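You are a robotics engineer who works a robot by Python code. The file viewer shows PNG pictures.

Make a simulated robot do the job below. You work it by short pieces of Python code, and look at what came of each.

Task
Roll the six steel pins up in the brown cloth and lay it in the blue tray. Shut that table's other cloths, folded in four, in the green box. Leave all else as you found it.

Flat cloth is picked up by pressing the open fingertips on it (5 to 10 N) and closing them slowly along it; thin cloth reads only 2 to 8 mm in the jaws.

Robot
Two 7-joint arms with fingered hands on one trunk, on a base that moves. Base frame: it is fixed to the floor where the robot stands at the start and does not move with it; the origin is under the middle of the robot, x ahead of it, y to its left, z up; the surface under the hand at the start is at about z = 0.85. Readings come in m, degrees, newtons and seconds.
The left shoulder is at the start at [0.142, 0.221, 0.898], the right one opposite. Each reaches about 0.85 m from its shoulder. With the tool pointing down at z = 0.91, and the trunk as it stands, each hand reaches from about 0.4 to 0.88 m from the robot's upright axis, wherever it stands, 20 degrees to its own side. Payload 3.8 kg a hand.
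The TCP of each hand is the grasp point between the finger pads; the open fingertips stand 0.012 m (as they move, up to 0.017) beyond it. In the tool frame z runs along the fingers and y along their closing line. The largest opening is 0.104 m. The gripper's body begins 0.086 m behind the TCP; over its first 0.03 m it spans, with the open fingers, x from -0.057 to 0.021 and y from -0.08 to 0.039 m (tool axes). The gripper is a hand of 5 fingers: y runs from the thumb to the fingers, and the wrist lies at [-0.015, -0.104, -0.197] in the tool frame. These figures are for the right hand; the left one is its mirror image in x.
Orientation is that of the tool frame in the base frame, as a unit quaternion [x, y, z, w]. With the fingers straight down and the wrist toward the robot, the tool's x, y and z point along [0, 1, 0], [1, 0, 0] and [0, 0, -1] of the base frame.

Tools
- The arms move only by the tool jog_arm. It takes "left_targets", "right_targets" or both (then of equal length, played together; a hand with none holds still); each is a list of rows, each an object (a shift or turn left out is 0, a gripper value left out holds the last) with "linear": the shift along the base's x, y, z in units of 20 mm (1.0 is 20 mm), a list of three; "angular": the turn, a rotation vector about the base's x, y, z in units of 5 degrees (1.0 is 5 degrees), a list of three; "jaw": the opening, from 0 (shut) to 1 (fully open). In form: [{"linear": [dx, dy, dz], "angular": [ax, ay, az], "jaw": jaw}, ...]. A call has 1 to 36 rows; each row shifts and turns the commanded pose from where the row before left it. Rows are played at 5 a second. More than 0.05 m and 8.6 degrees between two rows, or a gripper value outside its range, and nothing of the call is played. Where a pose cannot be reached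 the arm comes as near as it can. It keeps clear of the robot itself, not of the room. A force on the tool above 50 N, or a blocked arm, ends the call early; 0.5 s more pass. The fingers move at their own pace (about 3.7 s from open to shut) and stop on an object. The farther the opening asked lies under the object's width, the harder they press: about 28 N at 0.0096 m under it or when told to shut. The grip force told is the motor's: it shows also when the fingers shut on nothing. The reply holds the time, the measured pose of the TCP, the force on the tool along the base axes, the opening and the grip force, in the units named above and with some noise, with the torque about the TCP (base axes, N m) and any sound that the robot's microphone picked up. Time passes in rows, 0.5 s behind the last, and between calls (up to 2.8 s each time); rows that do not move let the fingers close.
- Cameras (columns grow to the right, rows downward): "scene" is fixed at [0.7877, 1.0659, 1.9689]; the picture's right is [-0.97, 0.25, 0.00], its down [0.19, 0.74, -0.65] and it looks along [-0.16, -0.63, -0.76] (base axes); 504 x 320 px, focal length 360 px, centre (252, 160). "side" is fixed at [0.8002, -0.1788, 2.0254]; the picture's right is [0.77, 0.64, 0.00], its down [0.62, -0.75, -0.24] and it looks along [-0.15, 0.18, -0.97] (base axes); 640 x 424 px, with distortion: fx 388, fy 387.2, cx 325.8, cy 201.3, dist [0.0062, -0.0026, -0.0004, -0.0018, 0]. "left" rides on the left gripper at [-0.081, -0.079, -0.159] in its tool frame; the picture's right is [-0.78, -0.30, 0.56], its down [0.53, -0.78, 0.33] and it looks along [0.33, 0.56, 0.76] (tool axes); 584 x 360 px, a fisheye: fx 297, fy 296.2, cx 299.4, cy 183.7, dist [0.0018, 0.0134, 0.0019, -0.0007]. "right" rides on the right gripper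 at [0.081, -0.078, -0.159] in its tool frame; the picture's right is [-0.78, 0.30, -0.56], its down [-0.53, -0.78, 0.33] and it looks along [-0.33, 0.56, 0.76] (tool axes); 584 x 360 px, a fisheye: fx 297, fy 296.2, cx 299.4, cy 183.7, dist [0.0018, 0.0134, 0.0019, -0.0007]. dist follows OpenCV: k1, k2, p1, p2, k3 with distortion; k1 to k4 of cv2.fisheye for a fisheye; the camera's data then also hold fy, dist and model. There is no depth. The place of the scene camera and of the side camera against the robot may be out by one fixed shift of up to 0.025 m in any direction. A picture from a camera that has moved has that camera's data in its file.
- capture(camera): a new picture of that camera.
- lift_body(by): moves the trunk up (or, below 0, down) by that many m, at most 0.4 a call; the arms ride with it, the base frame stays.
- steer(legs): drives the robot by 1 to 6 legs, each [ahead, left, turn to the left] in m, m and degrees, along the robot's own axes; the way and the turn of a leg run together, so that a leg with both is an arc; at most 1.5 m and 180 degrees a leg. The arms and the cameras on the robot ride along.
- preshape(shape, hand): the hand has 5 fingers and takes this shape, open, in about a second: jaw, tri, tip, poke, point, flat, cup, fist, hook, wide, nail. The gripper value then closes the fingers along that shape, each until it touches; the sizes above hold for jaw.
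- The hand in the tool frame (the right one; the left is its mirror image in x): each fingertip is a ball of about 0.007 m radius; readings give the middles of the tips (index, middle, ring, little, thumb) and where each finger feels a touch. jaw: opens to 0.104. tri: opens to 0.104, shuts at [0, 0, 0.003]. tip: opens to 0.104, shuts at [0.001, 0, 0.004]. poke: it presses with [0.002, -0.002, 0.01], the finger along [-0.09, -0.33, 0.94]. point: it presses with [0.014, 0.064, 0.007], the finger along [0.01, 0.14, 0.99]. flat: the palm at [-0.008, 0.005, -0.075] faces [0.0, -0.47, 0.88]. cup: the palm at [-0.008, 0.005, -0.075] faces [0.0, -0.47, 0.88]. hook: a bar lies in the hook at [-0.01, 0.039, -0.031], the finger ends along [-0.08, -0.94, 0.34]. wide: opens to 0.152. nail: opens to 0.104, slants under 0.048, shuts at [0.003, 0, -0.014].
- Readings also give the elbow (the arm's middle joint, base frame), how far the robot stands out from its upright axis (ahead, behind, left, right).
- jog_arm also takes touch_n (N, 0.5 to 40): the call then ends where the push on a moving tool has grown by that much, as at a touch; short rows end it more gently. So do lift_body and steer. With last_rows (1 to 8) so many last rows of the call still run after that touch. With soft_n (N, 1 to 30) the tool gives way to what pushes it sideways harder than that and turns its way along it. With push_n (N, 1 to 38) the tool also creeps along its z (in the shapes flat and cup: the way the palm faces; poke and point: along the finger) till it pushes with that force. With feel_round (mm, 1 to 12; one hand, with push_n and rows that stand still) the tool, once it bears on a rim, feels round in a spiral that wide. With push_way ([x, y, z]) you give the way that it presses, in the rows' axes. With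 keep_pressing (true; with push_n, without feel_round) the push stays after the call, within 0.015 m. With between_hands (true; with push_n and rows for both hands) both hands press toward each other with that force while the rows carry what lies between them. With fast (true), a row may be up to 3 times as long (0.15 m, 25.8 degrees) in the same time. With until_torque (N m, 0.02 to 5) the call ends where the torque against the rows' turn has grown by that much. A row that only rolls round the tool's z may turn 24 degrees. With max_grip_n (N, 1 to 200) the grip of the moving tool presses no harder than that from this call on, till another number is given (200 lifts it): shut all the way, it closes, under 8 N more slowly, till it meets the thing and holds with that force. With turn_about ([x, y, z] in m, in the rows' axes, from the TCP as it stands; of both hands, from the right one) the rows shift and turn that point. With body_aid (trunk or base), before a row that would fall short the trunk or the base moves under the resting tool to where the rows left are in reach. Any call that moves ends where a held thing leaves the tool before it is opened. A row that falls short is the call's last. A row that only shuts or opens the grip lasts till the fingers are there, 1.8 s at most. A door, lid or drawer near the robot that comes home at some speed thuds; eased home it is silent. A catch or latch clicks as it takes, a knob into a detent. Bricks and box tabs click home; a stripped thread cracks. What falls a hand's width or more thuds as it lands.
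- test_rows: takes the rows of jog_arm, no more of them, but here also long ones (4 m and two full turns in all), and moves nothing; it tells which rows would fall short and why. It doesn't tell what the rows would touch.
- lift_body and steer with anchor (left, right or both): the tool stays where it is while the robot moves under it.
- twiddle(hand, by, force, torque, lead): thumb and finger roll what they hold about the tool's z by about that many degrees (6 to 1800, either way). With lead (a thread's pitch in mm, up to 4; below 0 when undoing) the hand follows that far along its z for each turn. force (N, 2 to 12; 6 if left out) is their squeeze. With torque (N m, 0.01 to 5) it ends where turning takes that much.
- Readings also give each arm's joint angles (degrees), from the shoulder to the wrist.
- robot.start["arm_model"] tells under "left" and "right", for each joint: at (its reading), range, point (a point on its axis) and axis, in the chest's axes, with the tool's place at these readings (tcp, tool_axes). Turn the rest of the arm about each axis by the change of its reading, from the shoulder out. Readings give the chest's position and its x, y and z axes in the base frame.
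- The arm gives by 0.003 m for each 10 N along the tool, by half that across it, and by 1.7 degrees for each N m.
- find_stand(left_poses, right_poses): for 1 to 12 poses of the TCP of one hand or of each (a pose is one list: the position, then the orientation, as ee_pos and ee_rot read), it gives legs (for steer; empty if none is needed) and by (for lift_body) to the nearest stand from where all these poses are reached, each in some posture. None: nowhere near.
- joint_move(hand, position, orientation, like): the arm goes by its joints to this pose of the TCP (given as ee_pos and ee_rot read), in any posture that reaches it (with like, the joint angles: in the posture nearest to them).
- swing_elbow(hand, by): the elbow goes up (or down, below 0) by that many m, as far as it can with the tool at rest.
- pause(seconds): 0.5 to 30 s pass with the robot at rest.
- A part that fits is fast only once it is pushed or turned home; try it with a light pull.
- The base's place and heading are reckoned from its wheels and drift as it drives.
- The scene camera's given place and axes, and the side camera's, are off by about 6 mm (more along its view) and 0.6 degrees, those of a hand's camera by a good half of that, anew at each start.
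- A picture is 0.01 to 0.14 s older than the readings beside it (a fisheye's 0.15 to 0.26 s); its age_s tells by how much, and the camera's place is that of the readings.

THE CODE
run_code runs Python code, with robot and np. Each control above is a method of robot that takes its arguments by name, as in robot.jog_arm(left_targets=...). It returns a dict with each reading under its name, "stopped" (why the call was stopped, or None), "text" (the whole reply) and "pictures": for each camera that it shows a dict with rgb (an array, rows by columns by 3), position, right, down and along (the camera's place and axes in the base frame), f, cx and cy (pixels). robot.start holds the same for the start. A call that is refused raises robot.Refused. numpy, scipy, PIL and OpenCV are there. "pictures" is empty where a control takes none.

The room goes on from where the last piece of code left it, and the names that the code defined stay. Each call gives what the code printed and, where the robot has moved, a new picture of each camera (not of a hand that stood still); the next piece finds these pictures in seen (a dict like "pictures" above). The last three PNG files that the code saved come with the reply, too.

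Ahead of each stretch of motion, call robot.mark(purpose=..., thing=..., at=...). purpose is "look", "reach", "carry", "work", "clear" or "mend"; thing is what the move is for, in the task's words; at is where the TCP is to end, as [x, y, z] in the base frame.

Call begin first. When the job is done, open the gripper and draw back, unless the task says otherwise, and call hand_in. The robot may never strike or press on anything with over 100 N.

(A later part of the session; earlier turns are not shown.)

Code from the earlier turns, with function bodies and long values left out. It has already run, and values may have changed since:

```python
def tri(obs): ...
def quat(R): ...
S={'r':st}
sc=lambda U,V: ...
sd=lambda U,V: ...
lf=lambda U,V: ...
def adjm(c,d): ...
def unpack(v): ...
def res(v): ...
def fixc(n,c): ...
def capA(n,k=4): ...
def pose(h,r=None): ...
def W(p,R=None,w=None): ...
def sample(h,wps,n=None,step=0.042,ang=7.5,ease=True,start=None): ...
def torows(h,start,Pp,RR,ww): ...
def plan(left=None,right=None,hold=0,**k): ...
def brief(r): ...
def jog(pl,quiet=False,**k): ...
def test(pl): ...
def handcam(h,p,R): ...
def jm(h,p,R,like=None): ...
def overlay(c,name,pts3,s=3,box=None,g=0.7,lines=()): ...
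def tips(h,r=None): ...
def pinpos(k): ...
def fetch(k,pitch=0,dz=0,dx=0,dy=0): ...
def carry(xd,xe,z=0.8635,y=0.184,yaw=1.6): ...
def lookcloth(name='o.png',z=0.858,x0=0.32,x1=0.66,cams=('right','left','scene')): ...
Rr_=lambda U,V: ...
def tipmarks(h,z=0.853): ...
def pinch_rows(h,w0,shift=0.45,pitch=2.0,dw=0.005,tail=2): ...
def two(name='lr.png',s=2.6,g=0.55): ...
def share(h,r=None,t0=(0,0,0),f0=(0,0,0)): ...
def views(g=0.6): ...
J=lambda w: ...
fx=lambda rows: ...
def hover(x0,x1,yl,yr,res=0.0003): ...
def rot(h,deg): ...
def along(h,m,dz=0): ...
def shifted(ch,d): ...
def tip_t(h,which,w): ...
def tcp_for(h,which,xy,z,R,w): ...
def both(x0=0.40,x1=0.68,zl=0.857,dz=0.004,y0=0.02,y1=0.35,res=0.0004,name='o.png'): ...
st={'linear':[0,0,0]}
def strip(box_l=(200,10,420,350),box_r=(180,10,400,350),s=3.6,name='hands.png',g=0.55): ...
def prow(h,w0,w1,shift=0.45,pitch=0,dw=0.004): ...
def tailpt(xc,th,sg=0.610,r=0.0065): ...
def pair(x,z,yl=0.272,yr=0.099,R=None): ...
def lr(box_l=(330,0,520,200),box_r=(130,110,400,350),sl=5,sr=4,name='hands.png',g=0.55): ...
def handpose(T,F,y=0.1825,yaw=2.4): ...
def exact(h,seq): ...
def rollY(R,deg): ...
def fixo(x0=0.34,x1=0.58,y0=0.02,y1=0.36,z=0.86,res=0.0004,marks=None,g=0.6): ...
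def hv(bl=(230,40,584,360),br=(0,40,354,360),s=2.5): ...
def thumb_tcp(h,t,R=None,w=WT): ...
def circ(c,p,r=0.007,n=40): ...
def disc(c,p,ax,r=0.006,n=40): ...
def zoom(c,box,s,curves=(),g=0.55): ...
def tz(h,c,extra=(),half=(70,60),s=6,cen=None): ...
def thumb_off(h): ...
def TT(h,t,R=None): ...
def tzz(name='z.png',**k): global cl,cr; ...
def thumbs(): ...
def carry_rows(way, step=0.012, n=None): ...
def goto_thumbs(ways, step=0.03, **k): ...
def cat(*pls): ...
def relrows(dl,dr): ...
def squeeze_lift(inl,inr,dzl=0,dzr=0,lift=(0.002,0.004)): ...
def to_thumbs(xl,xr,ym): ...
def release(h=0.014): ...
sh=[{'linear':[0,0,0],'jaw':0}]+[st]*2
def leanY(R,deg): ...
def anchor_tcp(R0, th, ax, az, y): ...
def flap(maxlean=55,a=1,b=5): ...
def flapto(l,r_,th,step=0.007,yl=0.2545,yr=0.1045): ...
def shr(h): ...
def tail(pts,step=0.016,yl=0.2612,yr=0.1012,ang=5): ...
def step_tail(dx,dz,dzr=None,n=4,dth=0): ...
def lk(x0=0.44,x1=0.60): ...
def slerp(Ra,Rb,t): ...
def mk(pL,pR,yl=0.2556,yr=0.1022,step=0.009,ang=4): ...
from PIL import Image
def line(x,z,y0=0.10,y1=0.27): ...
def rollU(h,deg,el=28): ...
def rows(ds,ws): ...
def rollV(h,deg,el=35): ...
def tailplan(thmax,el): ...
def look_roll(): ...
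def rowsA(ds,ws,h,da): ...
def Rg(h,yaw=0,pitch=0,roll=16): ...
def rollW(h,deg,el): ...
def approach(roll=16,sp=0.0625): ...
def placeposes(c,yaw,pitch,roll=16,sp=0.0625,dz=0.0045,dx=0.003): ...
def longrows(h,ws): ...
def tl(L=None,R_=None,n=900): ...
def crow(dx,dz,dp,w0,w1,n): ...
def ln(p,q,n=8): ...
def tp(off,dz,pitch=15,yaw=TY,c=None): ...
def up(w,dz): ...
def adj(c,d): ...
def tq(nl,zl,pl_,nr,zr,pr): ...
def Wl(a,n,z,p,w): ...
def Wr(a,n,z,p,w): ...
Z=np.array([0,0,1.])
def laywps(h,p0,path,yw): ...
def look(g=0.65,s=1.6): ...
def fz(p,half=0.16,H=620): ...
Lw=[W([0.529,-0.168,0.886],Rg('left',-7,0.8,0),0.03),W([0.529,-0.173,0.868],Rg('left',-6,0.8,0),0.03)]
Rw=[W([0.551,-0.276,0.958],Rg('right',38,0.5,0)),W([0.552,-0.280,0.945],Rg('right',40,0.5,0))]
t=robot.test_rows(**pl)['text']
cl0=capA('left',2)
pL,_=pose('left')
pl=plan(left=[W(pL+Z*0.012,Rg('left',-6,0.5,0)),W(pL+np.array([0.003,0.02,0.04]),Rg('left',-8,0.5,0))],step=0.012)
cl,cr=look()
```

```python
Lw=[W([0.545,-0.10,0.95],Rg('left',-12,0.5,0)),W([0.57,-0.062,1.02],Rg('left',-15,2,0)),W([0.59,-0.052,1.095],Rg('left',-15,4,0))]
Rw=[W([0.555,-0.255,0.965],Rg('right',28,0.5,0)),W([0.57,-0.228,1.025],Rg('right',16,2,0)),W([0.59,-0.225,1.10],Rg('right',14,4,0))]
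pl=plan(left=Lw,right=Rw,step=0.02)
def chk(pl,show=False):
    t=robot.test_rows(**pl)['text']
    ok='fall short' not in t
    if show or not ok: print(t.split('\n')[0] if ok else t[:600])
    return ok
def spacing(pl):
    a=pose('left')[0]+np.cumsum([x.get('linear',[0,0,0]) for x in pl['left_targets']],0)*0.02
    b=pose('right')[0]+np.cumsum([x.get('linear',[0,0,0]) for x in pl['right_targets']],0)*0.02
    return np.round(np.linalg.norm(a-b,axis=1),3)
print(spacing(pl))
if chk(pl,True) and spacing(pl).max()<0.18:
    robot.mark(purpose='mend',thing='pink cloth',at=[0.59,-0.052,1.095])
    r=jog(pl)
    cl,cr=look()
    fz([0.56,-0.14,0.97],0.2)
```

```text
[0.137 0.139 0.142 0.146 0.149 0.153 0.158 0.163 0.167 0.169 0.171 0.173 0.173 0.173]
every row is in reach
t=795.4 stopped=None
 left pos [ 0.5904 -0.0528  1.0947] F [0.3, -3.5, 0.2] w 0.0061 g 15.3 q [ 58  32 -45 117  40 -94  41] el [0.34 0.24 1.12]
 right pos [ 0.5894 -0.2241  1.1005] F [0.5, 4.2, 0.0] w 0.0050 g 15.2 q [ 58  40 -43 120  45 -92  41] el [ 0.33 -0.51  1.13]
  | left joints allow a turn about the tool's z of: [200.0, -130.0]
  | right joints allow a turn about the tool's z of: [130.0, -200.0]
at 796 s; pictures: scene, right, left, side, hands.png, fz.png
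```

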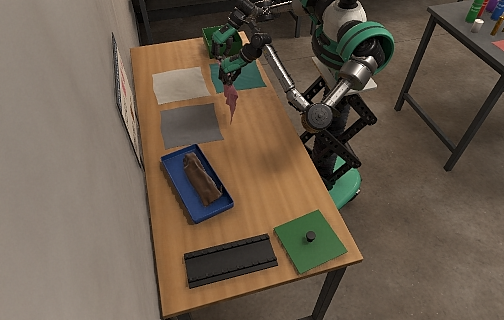

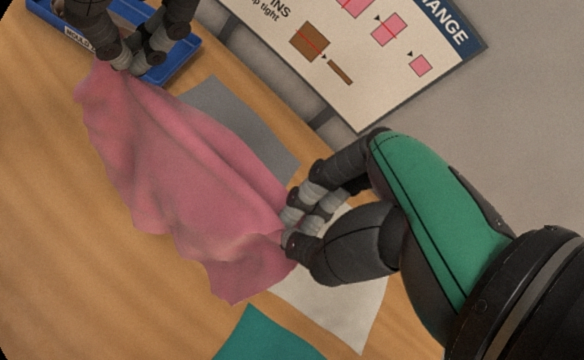

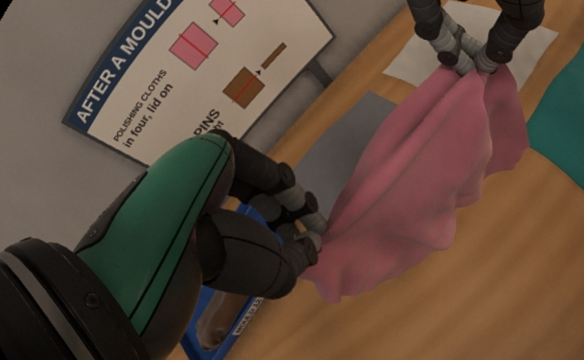

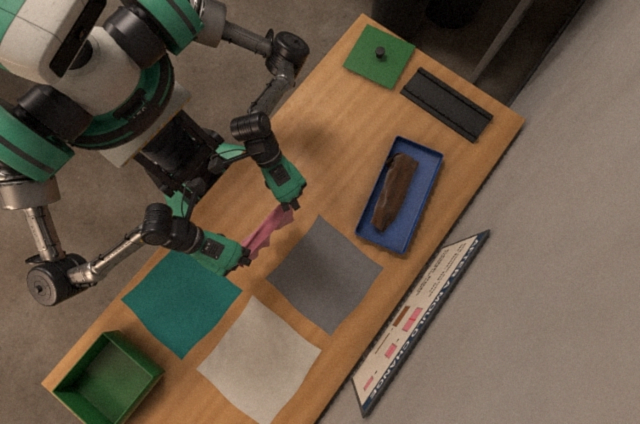

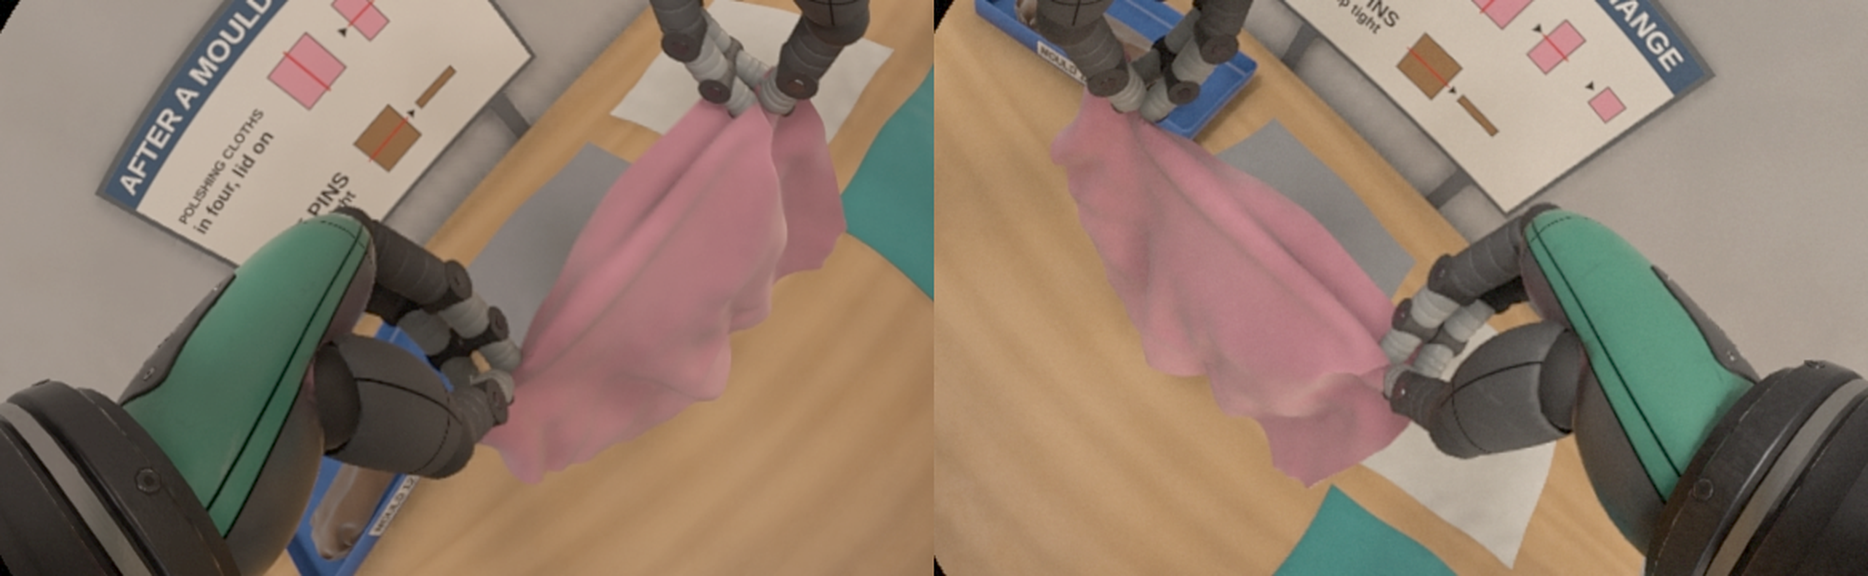

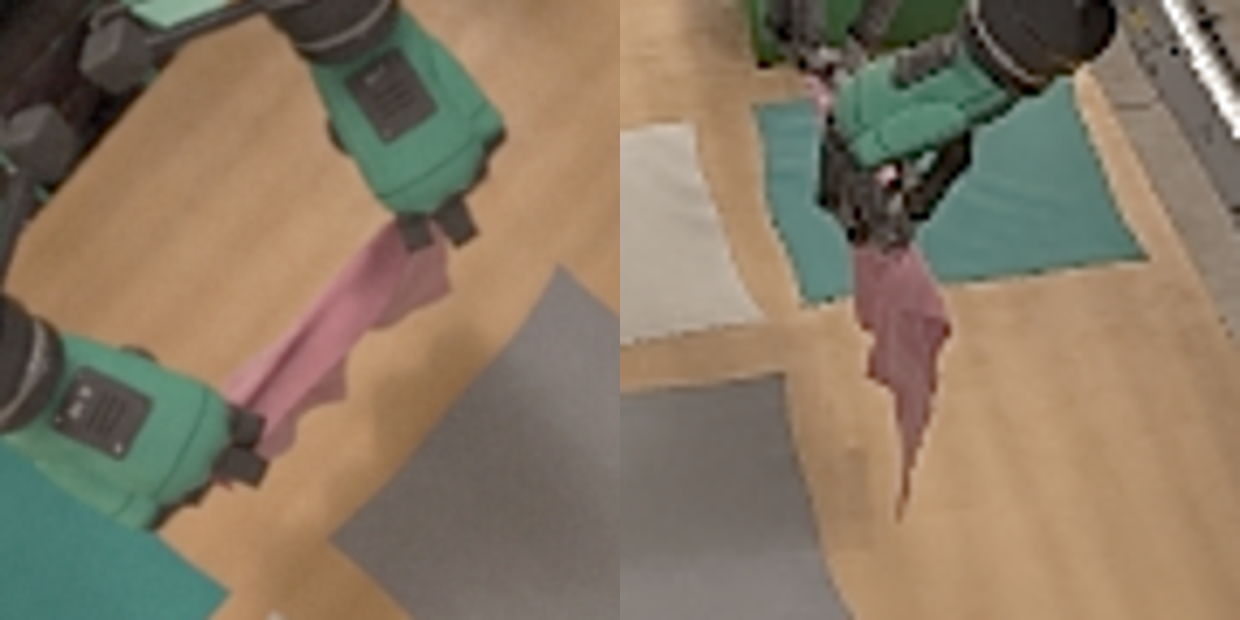

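```python
cl=capA('left',4); cr=capA('right',4); cc=capA('scene',4)
Image.fromarray(np.hstack([zoom(cl,(280,40,560,320),3.3),zoom(cr,(50,40,330,320),3.3)])).save('a.png')
for a,b in [((333,303),(74,100)),((514,167),(232,305)),((528,143),(232,305))]:
    print(tri([(cl,a),(cr,b)]))
```

```text
(array([ 0.5747, -0.0141,  1.0174]), [array([-1.4, -2. ]), array([-1.9,  1.4])])
(array([ 0.6365, -0.3355,  0.6955]), [array([-2. , -2.9]), array([-2.7,  2. ])])
(array([ 0.5671, -0.2592,  0.9561]), [array([-0.9, -0.8]), array([-0.7,  0.9])])
at 796 s; pictures: a.png
```

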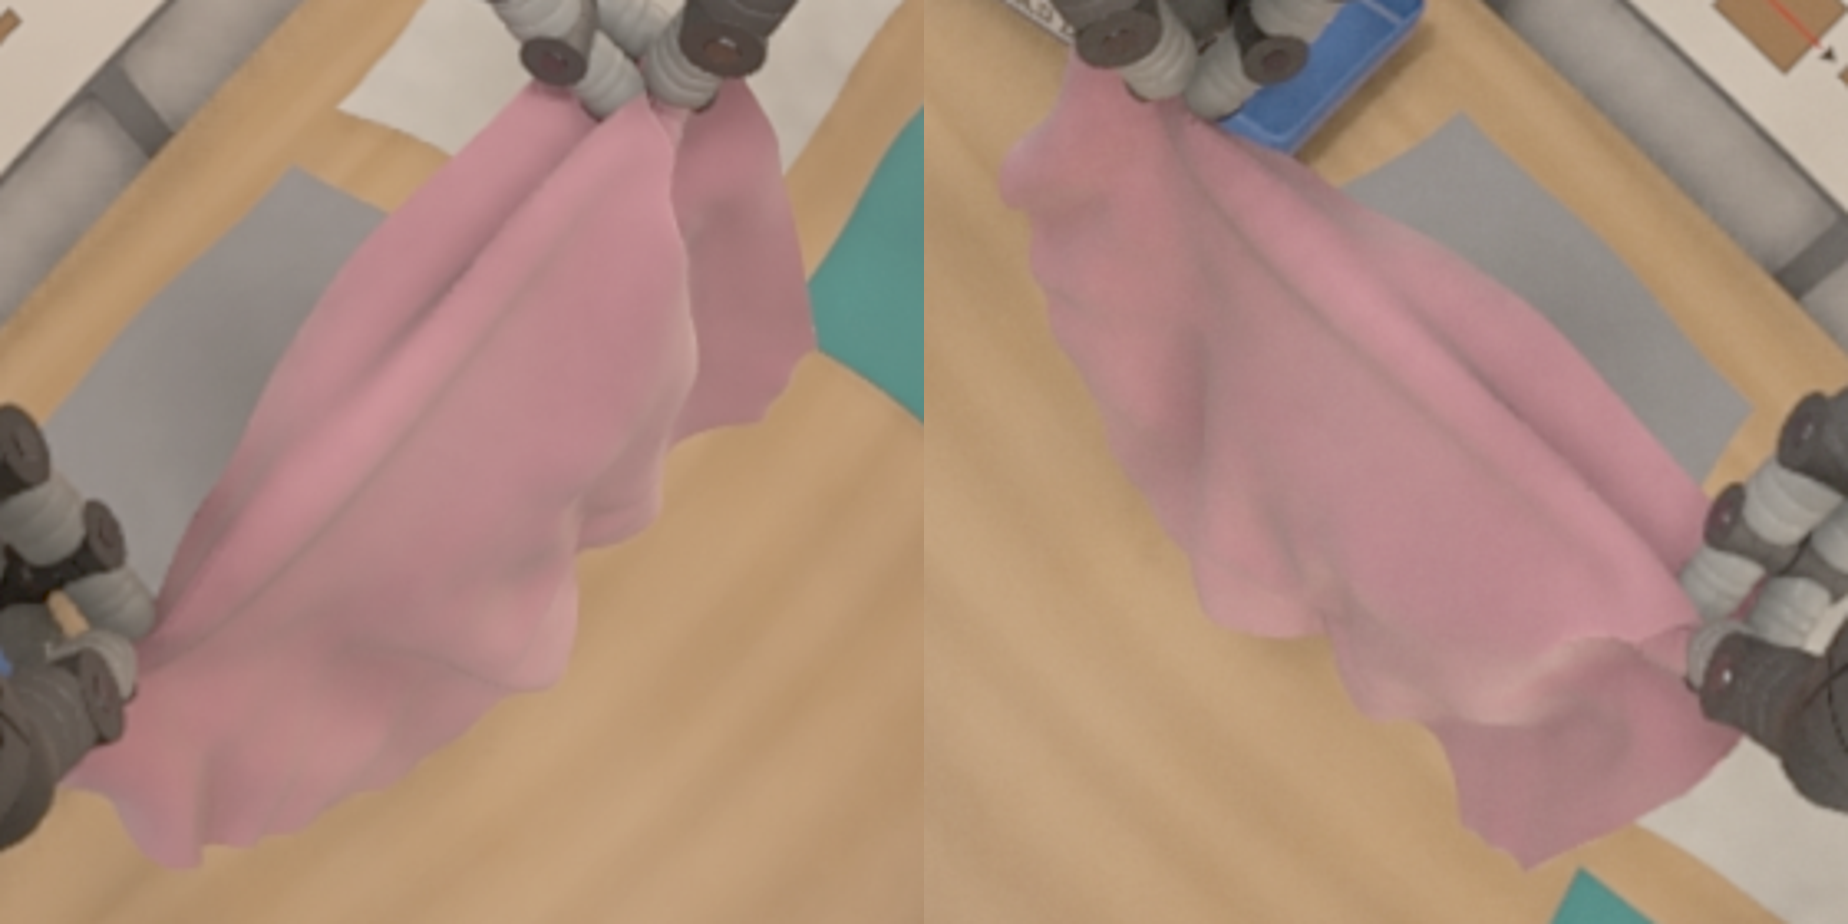

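```python
print(S['r']['chest position'], S['r']['trunk travel left (down, up)'])
for x,z,pt in [(0.40,1.07,-30),(0.40,1.07,-15),(0.42,1.07,-25),(0.44,1.07,-20),(0.44,1.05,-10),(0.40,1.07,40),(0.46,1.07,-10)]:
    print(x,z,pt,tl([W([0.5,-0.052,1.09],Rg('left',-15,pt/2,0)),W([x,-0.052,z],Rg('left',-15,pt,0))],[W([0.5,-0.223,1.095],Rg('right',14,pt/2,0)),W([x,-0.223,z+0.005],Rg('right',14,pt,0))])[:330])
```

```text
[0.0837, -0.1234, 1.2487] [-0.32, 0.136]
0.4 1.07 -30 every row is in reach
0.4 1.07 -15 every row is in reach
0.42 1.07 -25 every row is in reach
0.44 1.07 -20 every row is in reach
0.44 1.05 -10 every row is in reach
0.4 1.07 40 left hand would fall short: row 1, 2 (row 1: joint 4 at its end (1 is at the shoulder); short by 0.008 m and 2.0 degrees; no clear posture reaches the last pose from here; it does with the base -0.1 m ahead and 0.0 to the left and the trunk moved by -0.3; with body_aid the robot looks for a place from which the rows are in reach
0.46 1.07 -10 every row is in reach
at 796 s; pictures: scene, side
```

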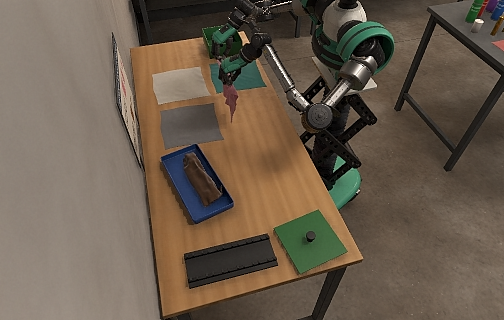

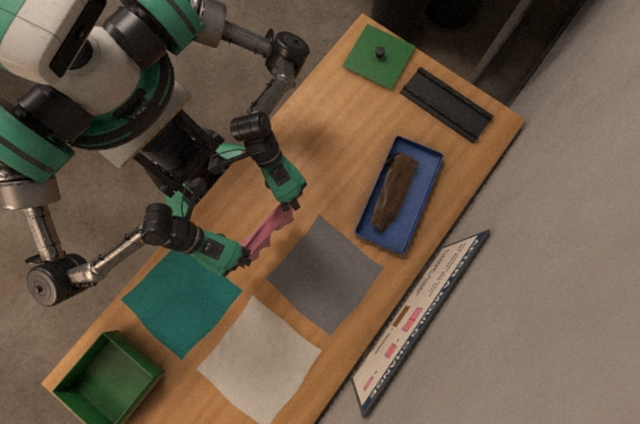

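```python
path=[(0.50,1.10,-8),(0.40,1.10,-18),(0.372,1.085,-22),(0.385,1.064,-22),(0.44,1.04,-20),(0.50,1.0,-18),(0.555,0.94,-16),(0.585,0.895,-15),(0.594,0.873,-15)]
Lw=[W([x,-0.052,z],Rg('left',-15,pt,0)) for x,z,pt in path]
Rw=[W([x-0.004,-0.223,z+0.005],Rg('right',14,pt,0)) for x,z,pt in path]
pl1=plan(left=Lw[:3],right=Rw[:3],step=0.025)
print(tl(Lw,Rw)[:300], spacing(pl1))
if chk(pl1):
    robot.mark(purpose='mend',thing='pink cloth',at=[0.594,-0.052,0.873])
    r=jog(pl1)
    pl2=plan(left=Lw[3:],right=Rw[3:],step=0.018)
    print(len(pl2['left_targets']),spacing(pl2))
    if chk(pl2) and r['stopped'] is None:
        r=jog(pl2)
    cl,cr=look()
    fixo(0.32,0.68,-0.32,0.04,0.855,0.0005)
```

```text
every row is in reach [0.171 0.171 0.171 0.171 0.171 0.171 0.171 0.171 0.171 0.171 0.171]
t=799.2 stopped=None
 left pos [ 0.3724 -0.051   1.0855] F [0.8, -2.8, -0.4] w 0.0060 g 15.2 q [  80   44  -65  140   80 -104   75] el [0.35 0.28 1.21]
 right pos [ 0.3686 -0.2235  1.0902] F [0.3, 2.4, 0.4] w 0.0048 g 15.0 q [  80   52  -63  143   84 -102   73] el [ 0.32 -0.56  1.22]
  | left joints allow a turn about the tool's z of: [230.0, -140.0]
  | right joints allow a turn about the tool's z of: [140.0, -230.0]
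20 [0.172 0.171 0.171 0.171 0.171 0.171 0.171 0.171 0.171 0.171 0.171 0.171 0.171 0.171 0.171 0.171 0.171 0.171 0.171 0.171]
t=803.7 stopped=None
 left pos [ 0.594  -0.0522  0.8721] F [0.6, -0.7, -0.3] w 0.0056 g 15.4 q [ 66  34 -82  92  52 -69  47] el [0.36 0.24 1.14]
 right pos [ 0.5895 -0.2232  0.8771] F [0.4, 0.6, 0.3] w 0.0042 g 15.2 q [ 64  39 -79  96  52 -69  45] el [ 0.34 -0.51  1.13]
  | left joints allow a turn about the tool's z of: [100.0, -110.0]
  | right joints allow a turn about the tool's z of: [120.0, -110.0]
at 804 s; pictures: scene, right, left, side, hands.png, fo.png
```

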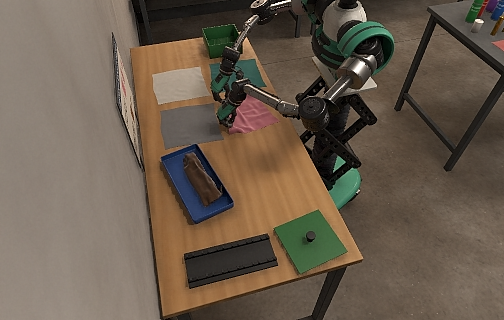

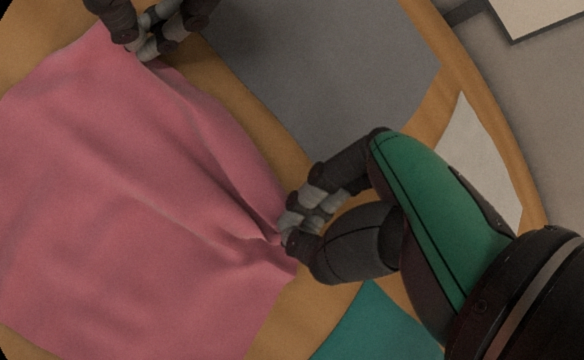

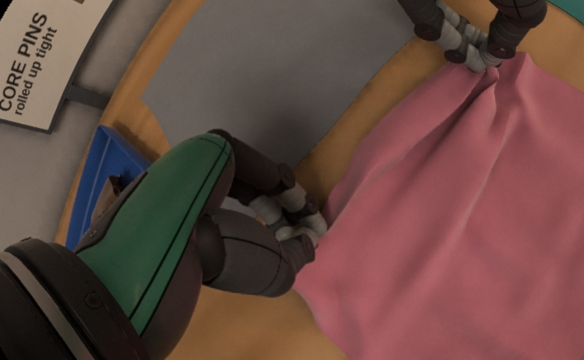

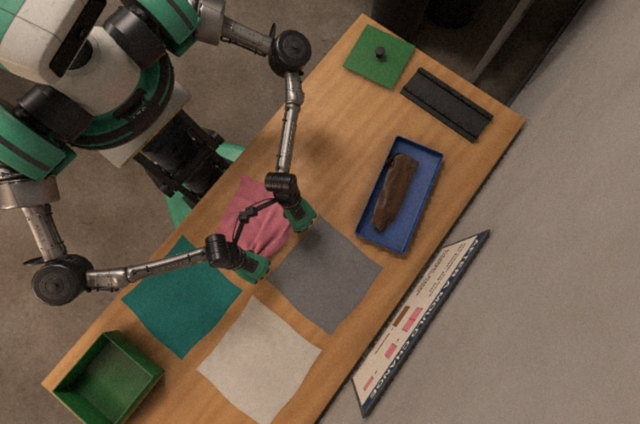

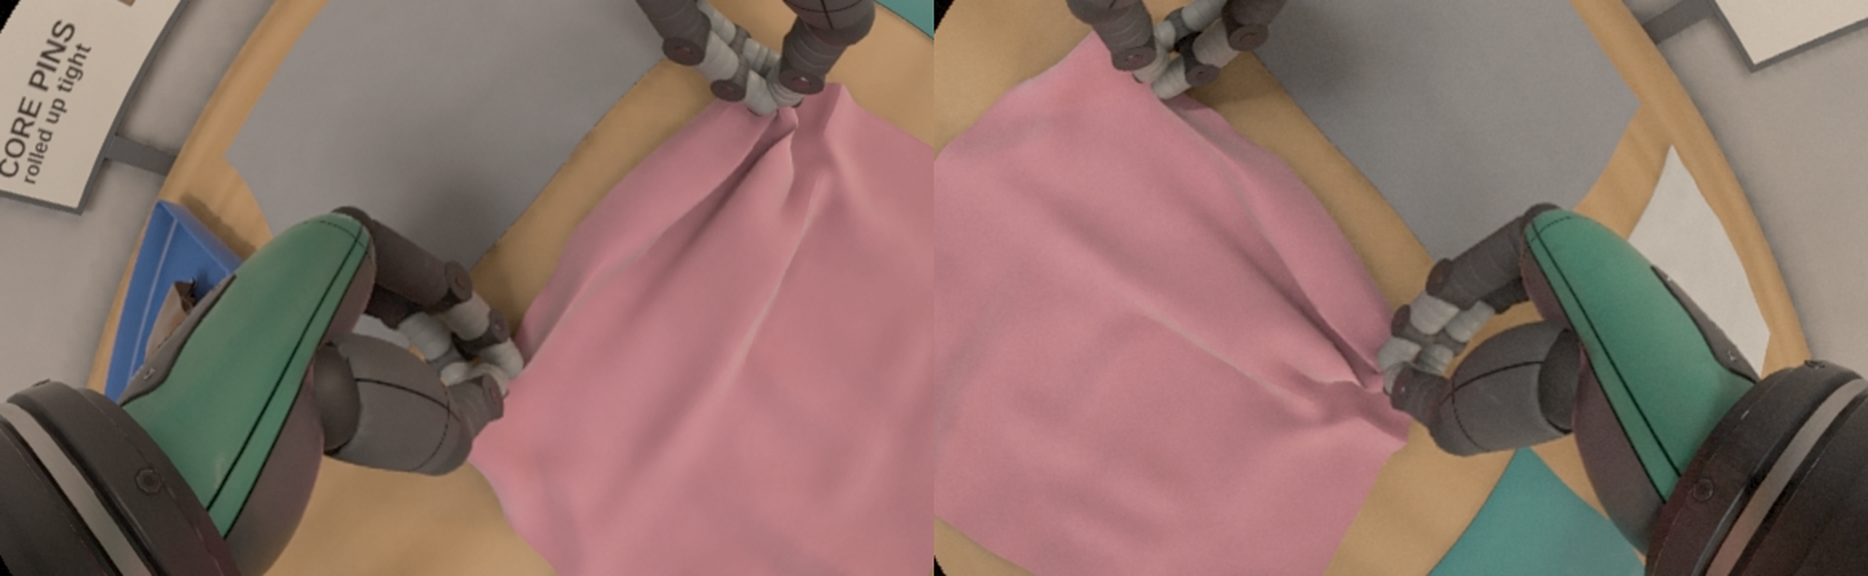

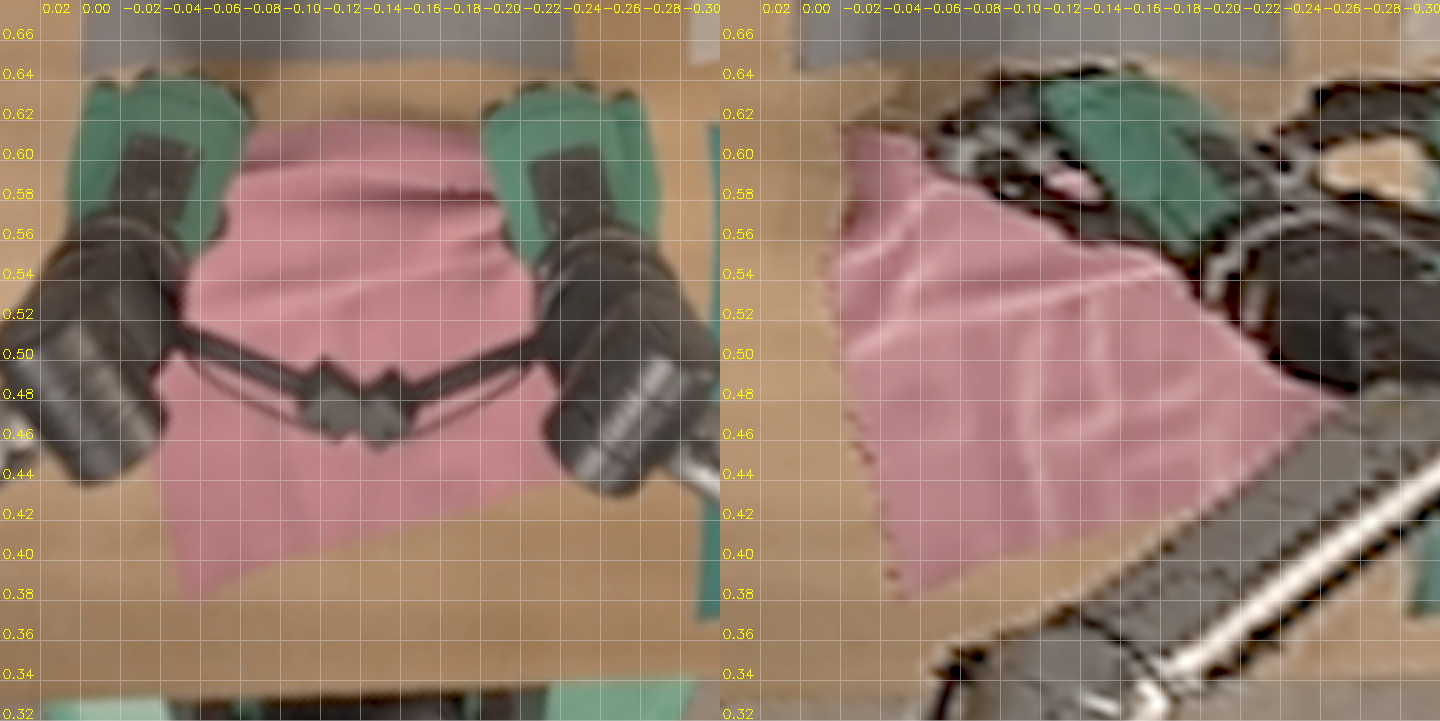

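```python
pL,_=pose('left'); pR,_=pose('right')
op=[{'jaw':0.03/0.104}]
robot.mark(purpose='clear',thing='pink cloth',at=[0.52,-0.02,0.93])
r=jog(dict(left_targets=op,right_targets=op))
Lw=[W(pL+np.array([0.004,0.006,0.012]),Rg('left',-15,-13,0),0.035),W(pL+np.array([0,0.015,0.04]),Rg('left',-12,-8,0),0.035),W([0.52,-0.02,0.93],Rg('left',6,0.8,0),0.035)]
Rw=[W(pR+np.array([0.004,-0.006,0.012]),Rg('right',14,-13,0),0.035),W(pR+np.array([0,-0.015,0.04]),Rg('right',14,-8,0),0.035),W([0.55,-0.26,0.935],Rg('right',14,0.8,0),0.035)]
pl=plan(left=Lw,right=Rw,step=0.02)
if chk(pl):
    r=jog(pl)
cl,cr=look()
fixo(0.34,0.70,-0.32,0.04,0.855,0.0005)
both(0.34,0.70,0.853,0.005,-0.32,0.04,0.0005)
```

```text
t=804.8 stopped=None
 left pos [ 0.594  -0.0521  0.8723] F [0.5, -0.3, -0.1] w 0.0298 g 0.1 q [ 66  34 -82  92  52 -69  47] el [0.36 0.24 1.14]
 right pos [ 0.5894 -0.2232  0.8772] F [0.3, 0.3, 0.3] w 0.0307 g 0.2 q [ 64  39 -79  96  52 -69  45] el [ 0.34 -0.51  1.13]
  | left_mean force: [0.47, -0.47, -0.07]
  | right_mean force: [0.25, 0.31, 0.43]
  | left joints allow a turn about the tool's z of: [100.0, -110.0]
  | right joints allow a turn about the tool's z of: [120.0, -110.0]
t=806.9 stopped=None
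 left pos [ 0.5198 -0.0195  0.9303] F [0.9, -0.3, -0.1] w 0.0352 g 0.0 q [ 61  48 -81 127  26 -85  84] el [0.31 0.3  1.14]
 right pos [ 0.5498 -0.2596  0.9353] F [0.7, 0.5, 0.2] w 0.0351 g 0.0 q [ 61  59 -77 123  37 -64  58] el [ 0.28 -0.58  1.16]
  | left joints allow a turn about the tool's z of: [240.0, -90.0]
  | right joints allow a turn about the tool's z of: [120.0, -210.0]
at 807 s; pictures: scene, right, left, side, hands.png, fo.png, o.png
```

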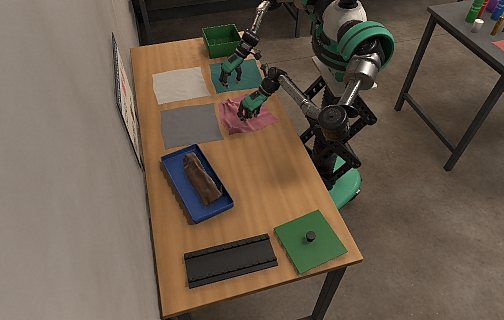

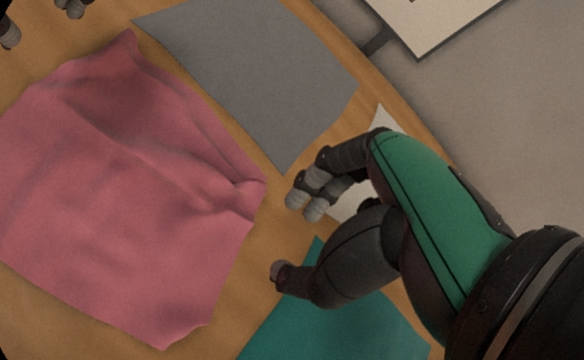

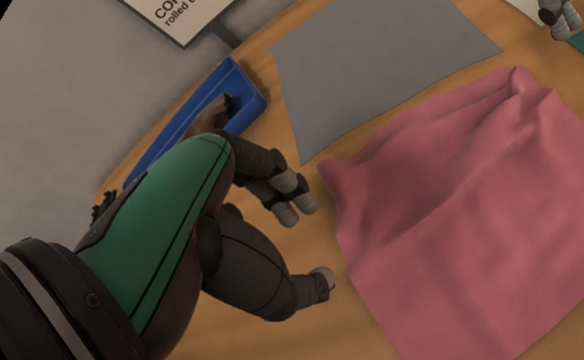

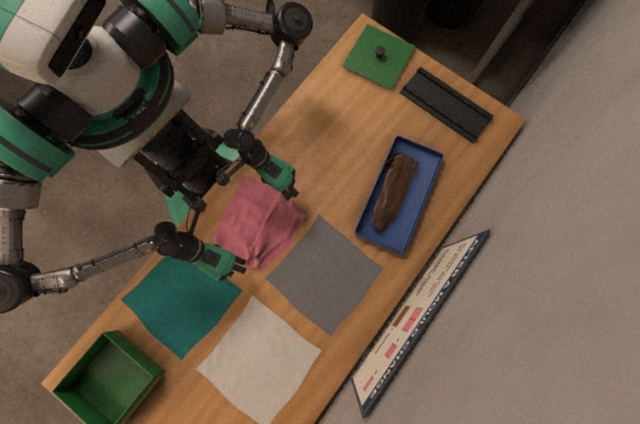

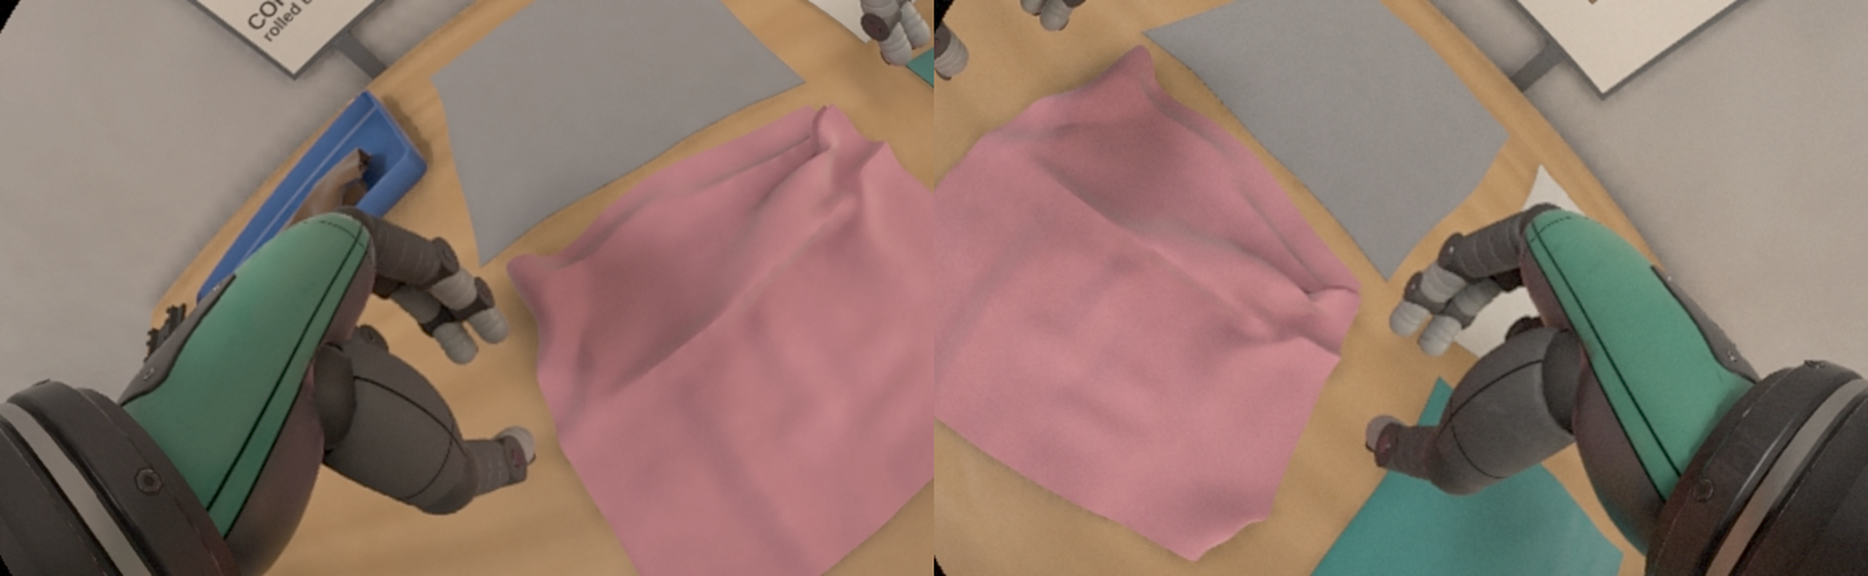

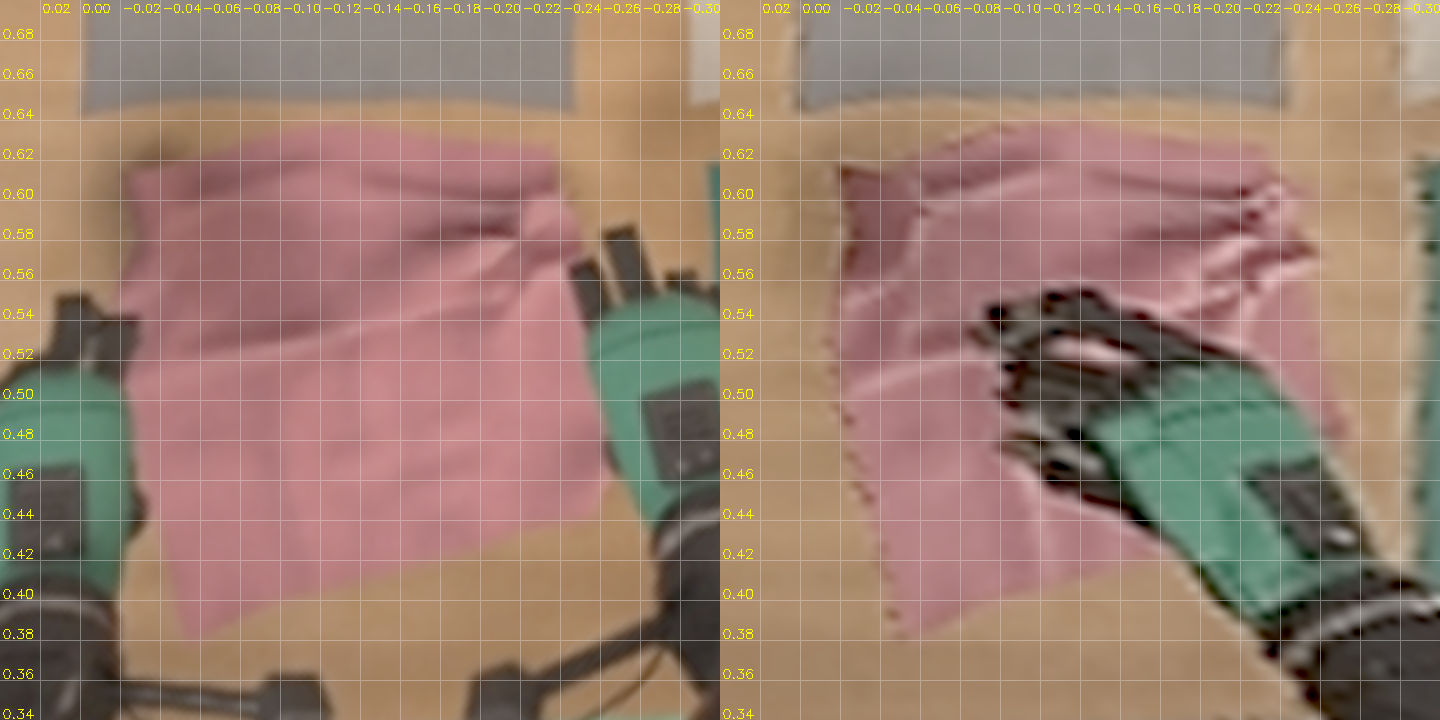

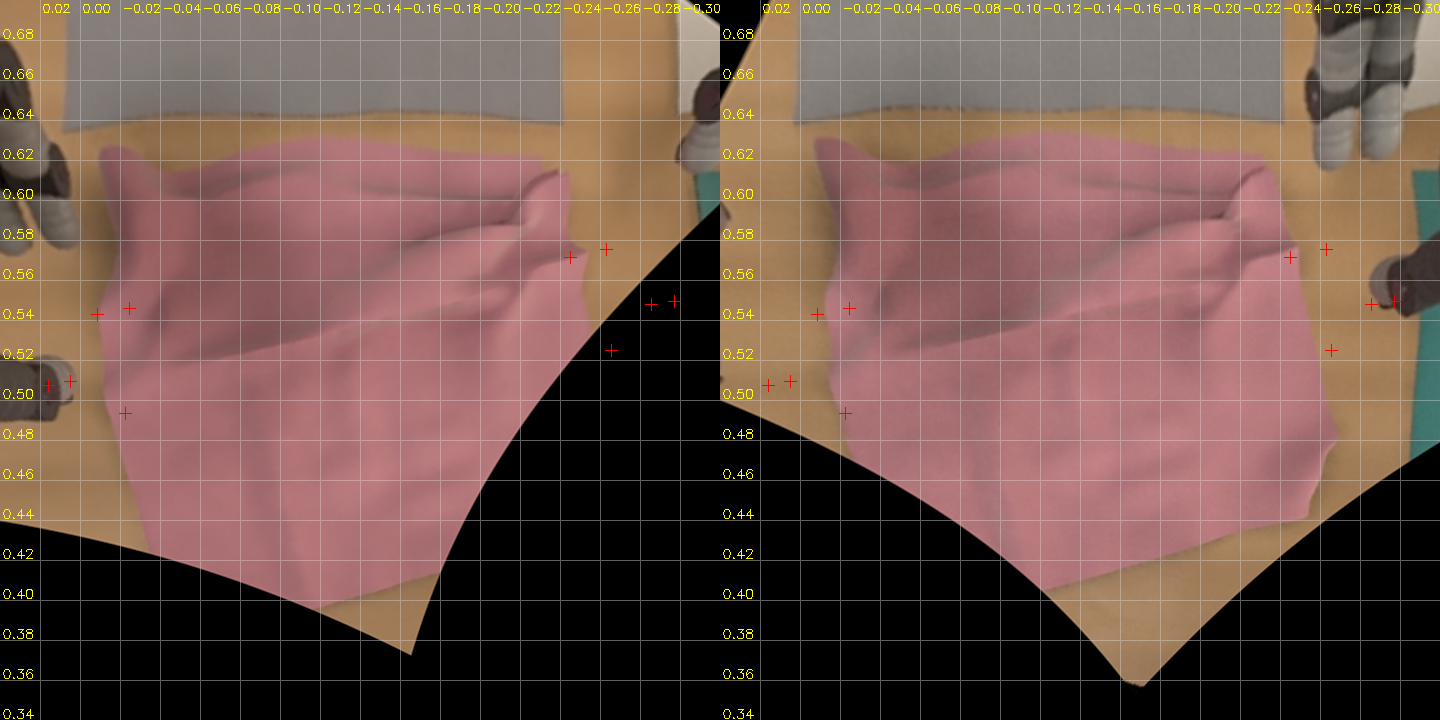

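```python
Lw=[W([0.555,-0.025,0.90],Rg('left',-5,0.8,0),0.04),W([0.565,-0.027,0.866],Rg('left',-8,0.8,0),0.04)]
Rw=[W([0.57,-0.222,0.905],Rg('right',10,0.8,0),0.06),W([0.576,-0.212,0.871],Rg('right',8,0.8,0),0.06)]
pl=plan(left=Lw,right=Rw,step=0.015)
robot.mark(purpose='mend',thing='pink cloth',at=[0.576,-0.212,0.866])
if chk(pl):
    r=jog(pl)
    r=jog(dict(left_targets=[st]*3,right_targets=[st]*3),push_n=6)
    cl,cr=look()
```

```text
t=809.1 stopped=None
 left pos [ 0.5649 -0.0274  0.8659] F [0.7, 0.1, 0.4] w 0.0394 g 0.1 q [ 60  46 -86 112  26 -64  70] el [0.31 0.29 1.13]
 right pos [ 0.5766 -0.2124  0.8703] F [0.6, 0.3, 0.1] w 0.0582 g 0.1 q [ 57  44 -81 110  26 -65  67] el [ 0.31 -0.53  1.12]
  | left joints allow a turn about the tool's z of: [210.0, -120.0]
  | right joints allow a turn about the tool's z of: [120.0, -210.0]
t=810.2 stopped=None
 left pos [ 0.5658 -0.0279  0.8597] F [0.5, 0.2, 3.1] w 0.0400 g 0.2 q [ 60  45 -86 111  25 -64  70] el [0.31 0.29 1.13]
 right pos [ 0.5762 -0.2123  0.8652] F [1.0, 0.6, 4.4] w 0.0587 g 0.1 q [ 57  44 -81 109  25 -65  67] el [ 0.31 -0.53  1.12]
  | left_mean force: [0.57, 0.01, 1.32]
  | right_mean force: [0.83, 0.37, 1.63]
  | left joints allow a turn about the tool's z of: [210.0, -120.0]
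  | right joints allow a turn about the tool's z of: [130.0, -210.0]
at 810 s; pictures: scene, right, left, side, hands.png
```

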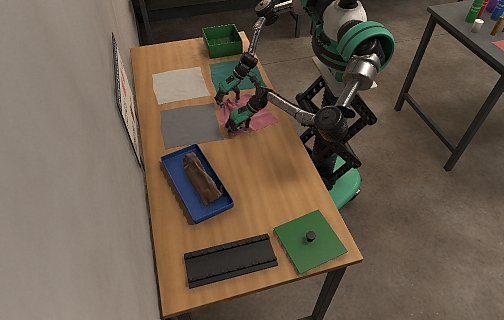

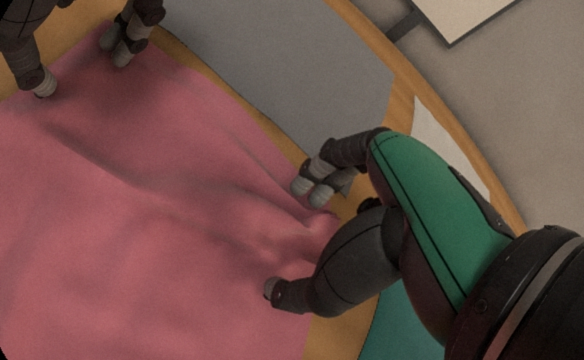

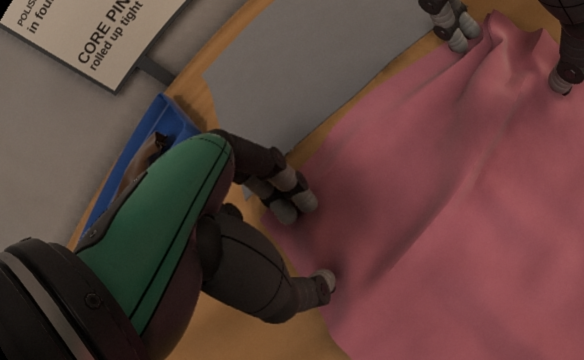

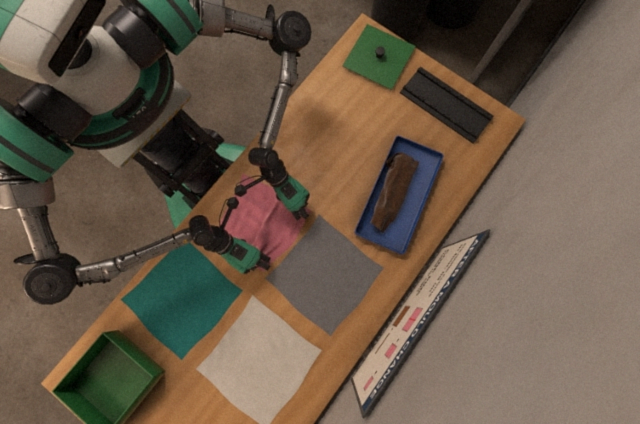

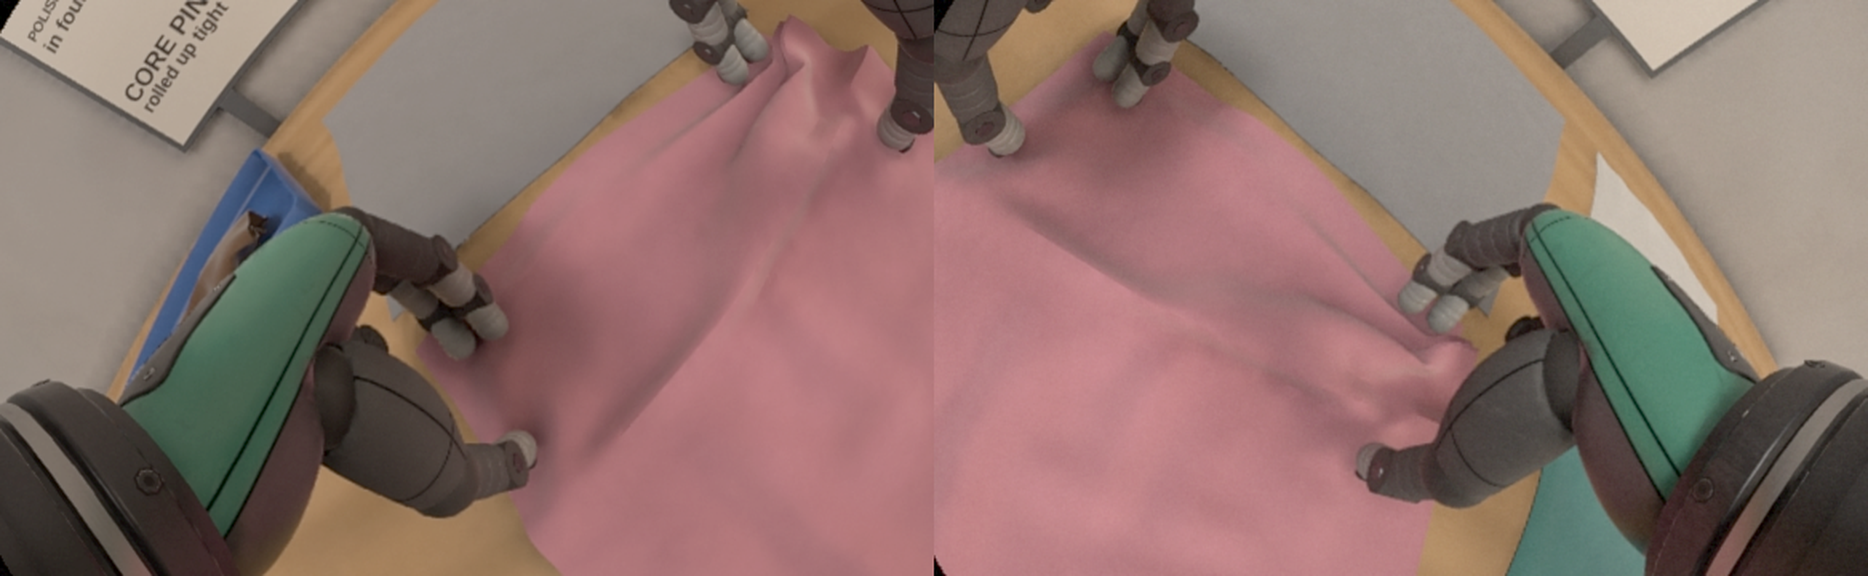

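```python
n=6
uR=np.array([np.cos(np.radians(8)),np.sin(np.radians(8)),0])
Rr=[{'linear':list(-uR*0.023/n/0.02),'jaw':min(1,(0.06+0.044*(i+1)/n)/0.104)} for i in range(n)]+[st]
Lr=[{'linear':[-0.004/n/0.02,0,0],'jaw':(0.04+0.018*(i+1)/n)/0.104} for i in range(n)]+[st]
r=jog(dict(left_targets=Lr,right_targets=Rr),push_n=5)
cl,cr=look()
both(0.34,0.70,0.853,0.005,-0.32,0.04,0.0005)
```

```text
t=812.2 stopped=None
 left pos [ 0.5614 -0.028   0.8601] F [1.4, -0.4, 6.1] w 0.0627 g 8.9 q [ 59  46 -86 112  25 -64  71] el [0.31 0.29 1.12]
 right pos [ 0.5536 -0.2155  0.8639] F [0.8, 0.5, 3.6] w 0.1002 g 0.1 q [ 55  46 -81 114  23 -66  69] el [ 0.3  -0.54  1.11]
  | left joints allow a turn about the tool's z of: [210.0, -120.0]
  | right joints allow a turn about the tool's z of: [120.0, -210.0]
at 812 s; pictures: scene, right, left, side, hands.png, o.png
```

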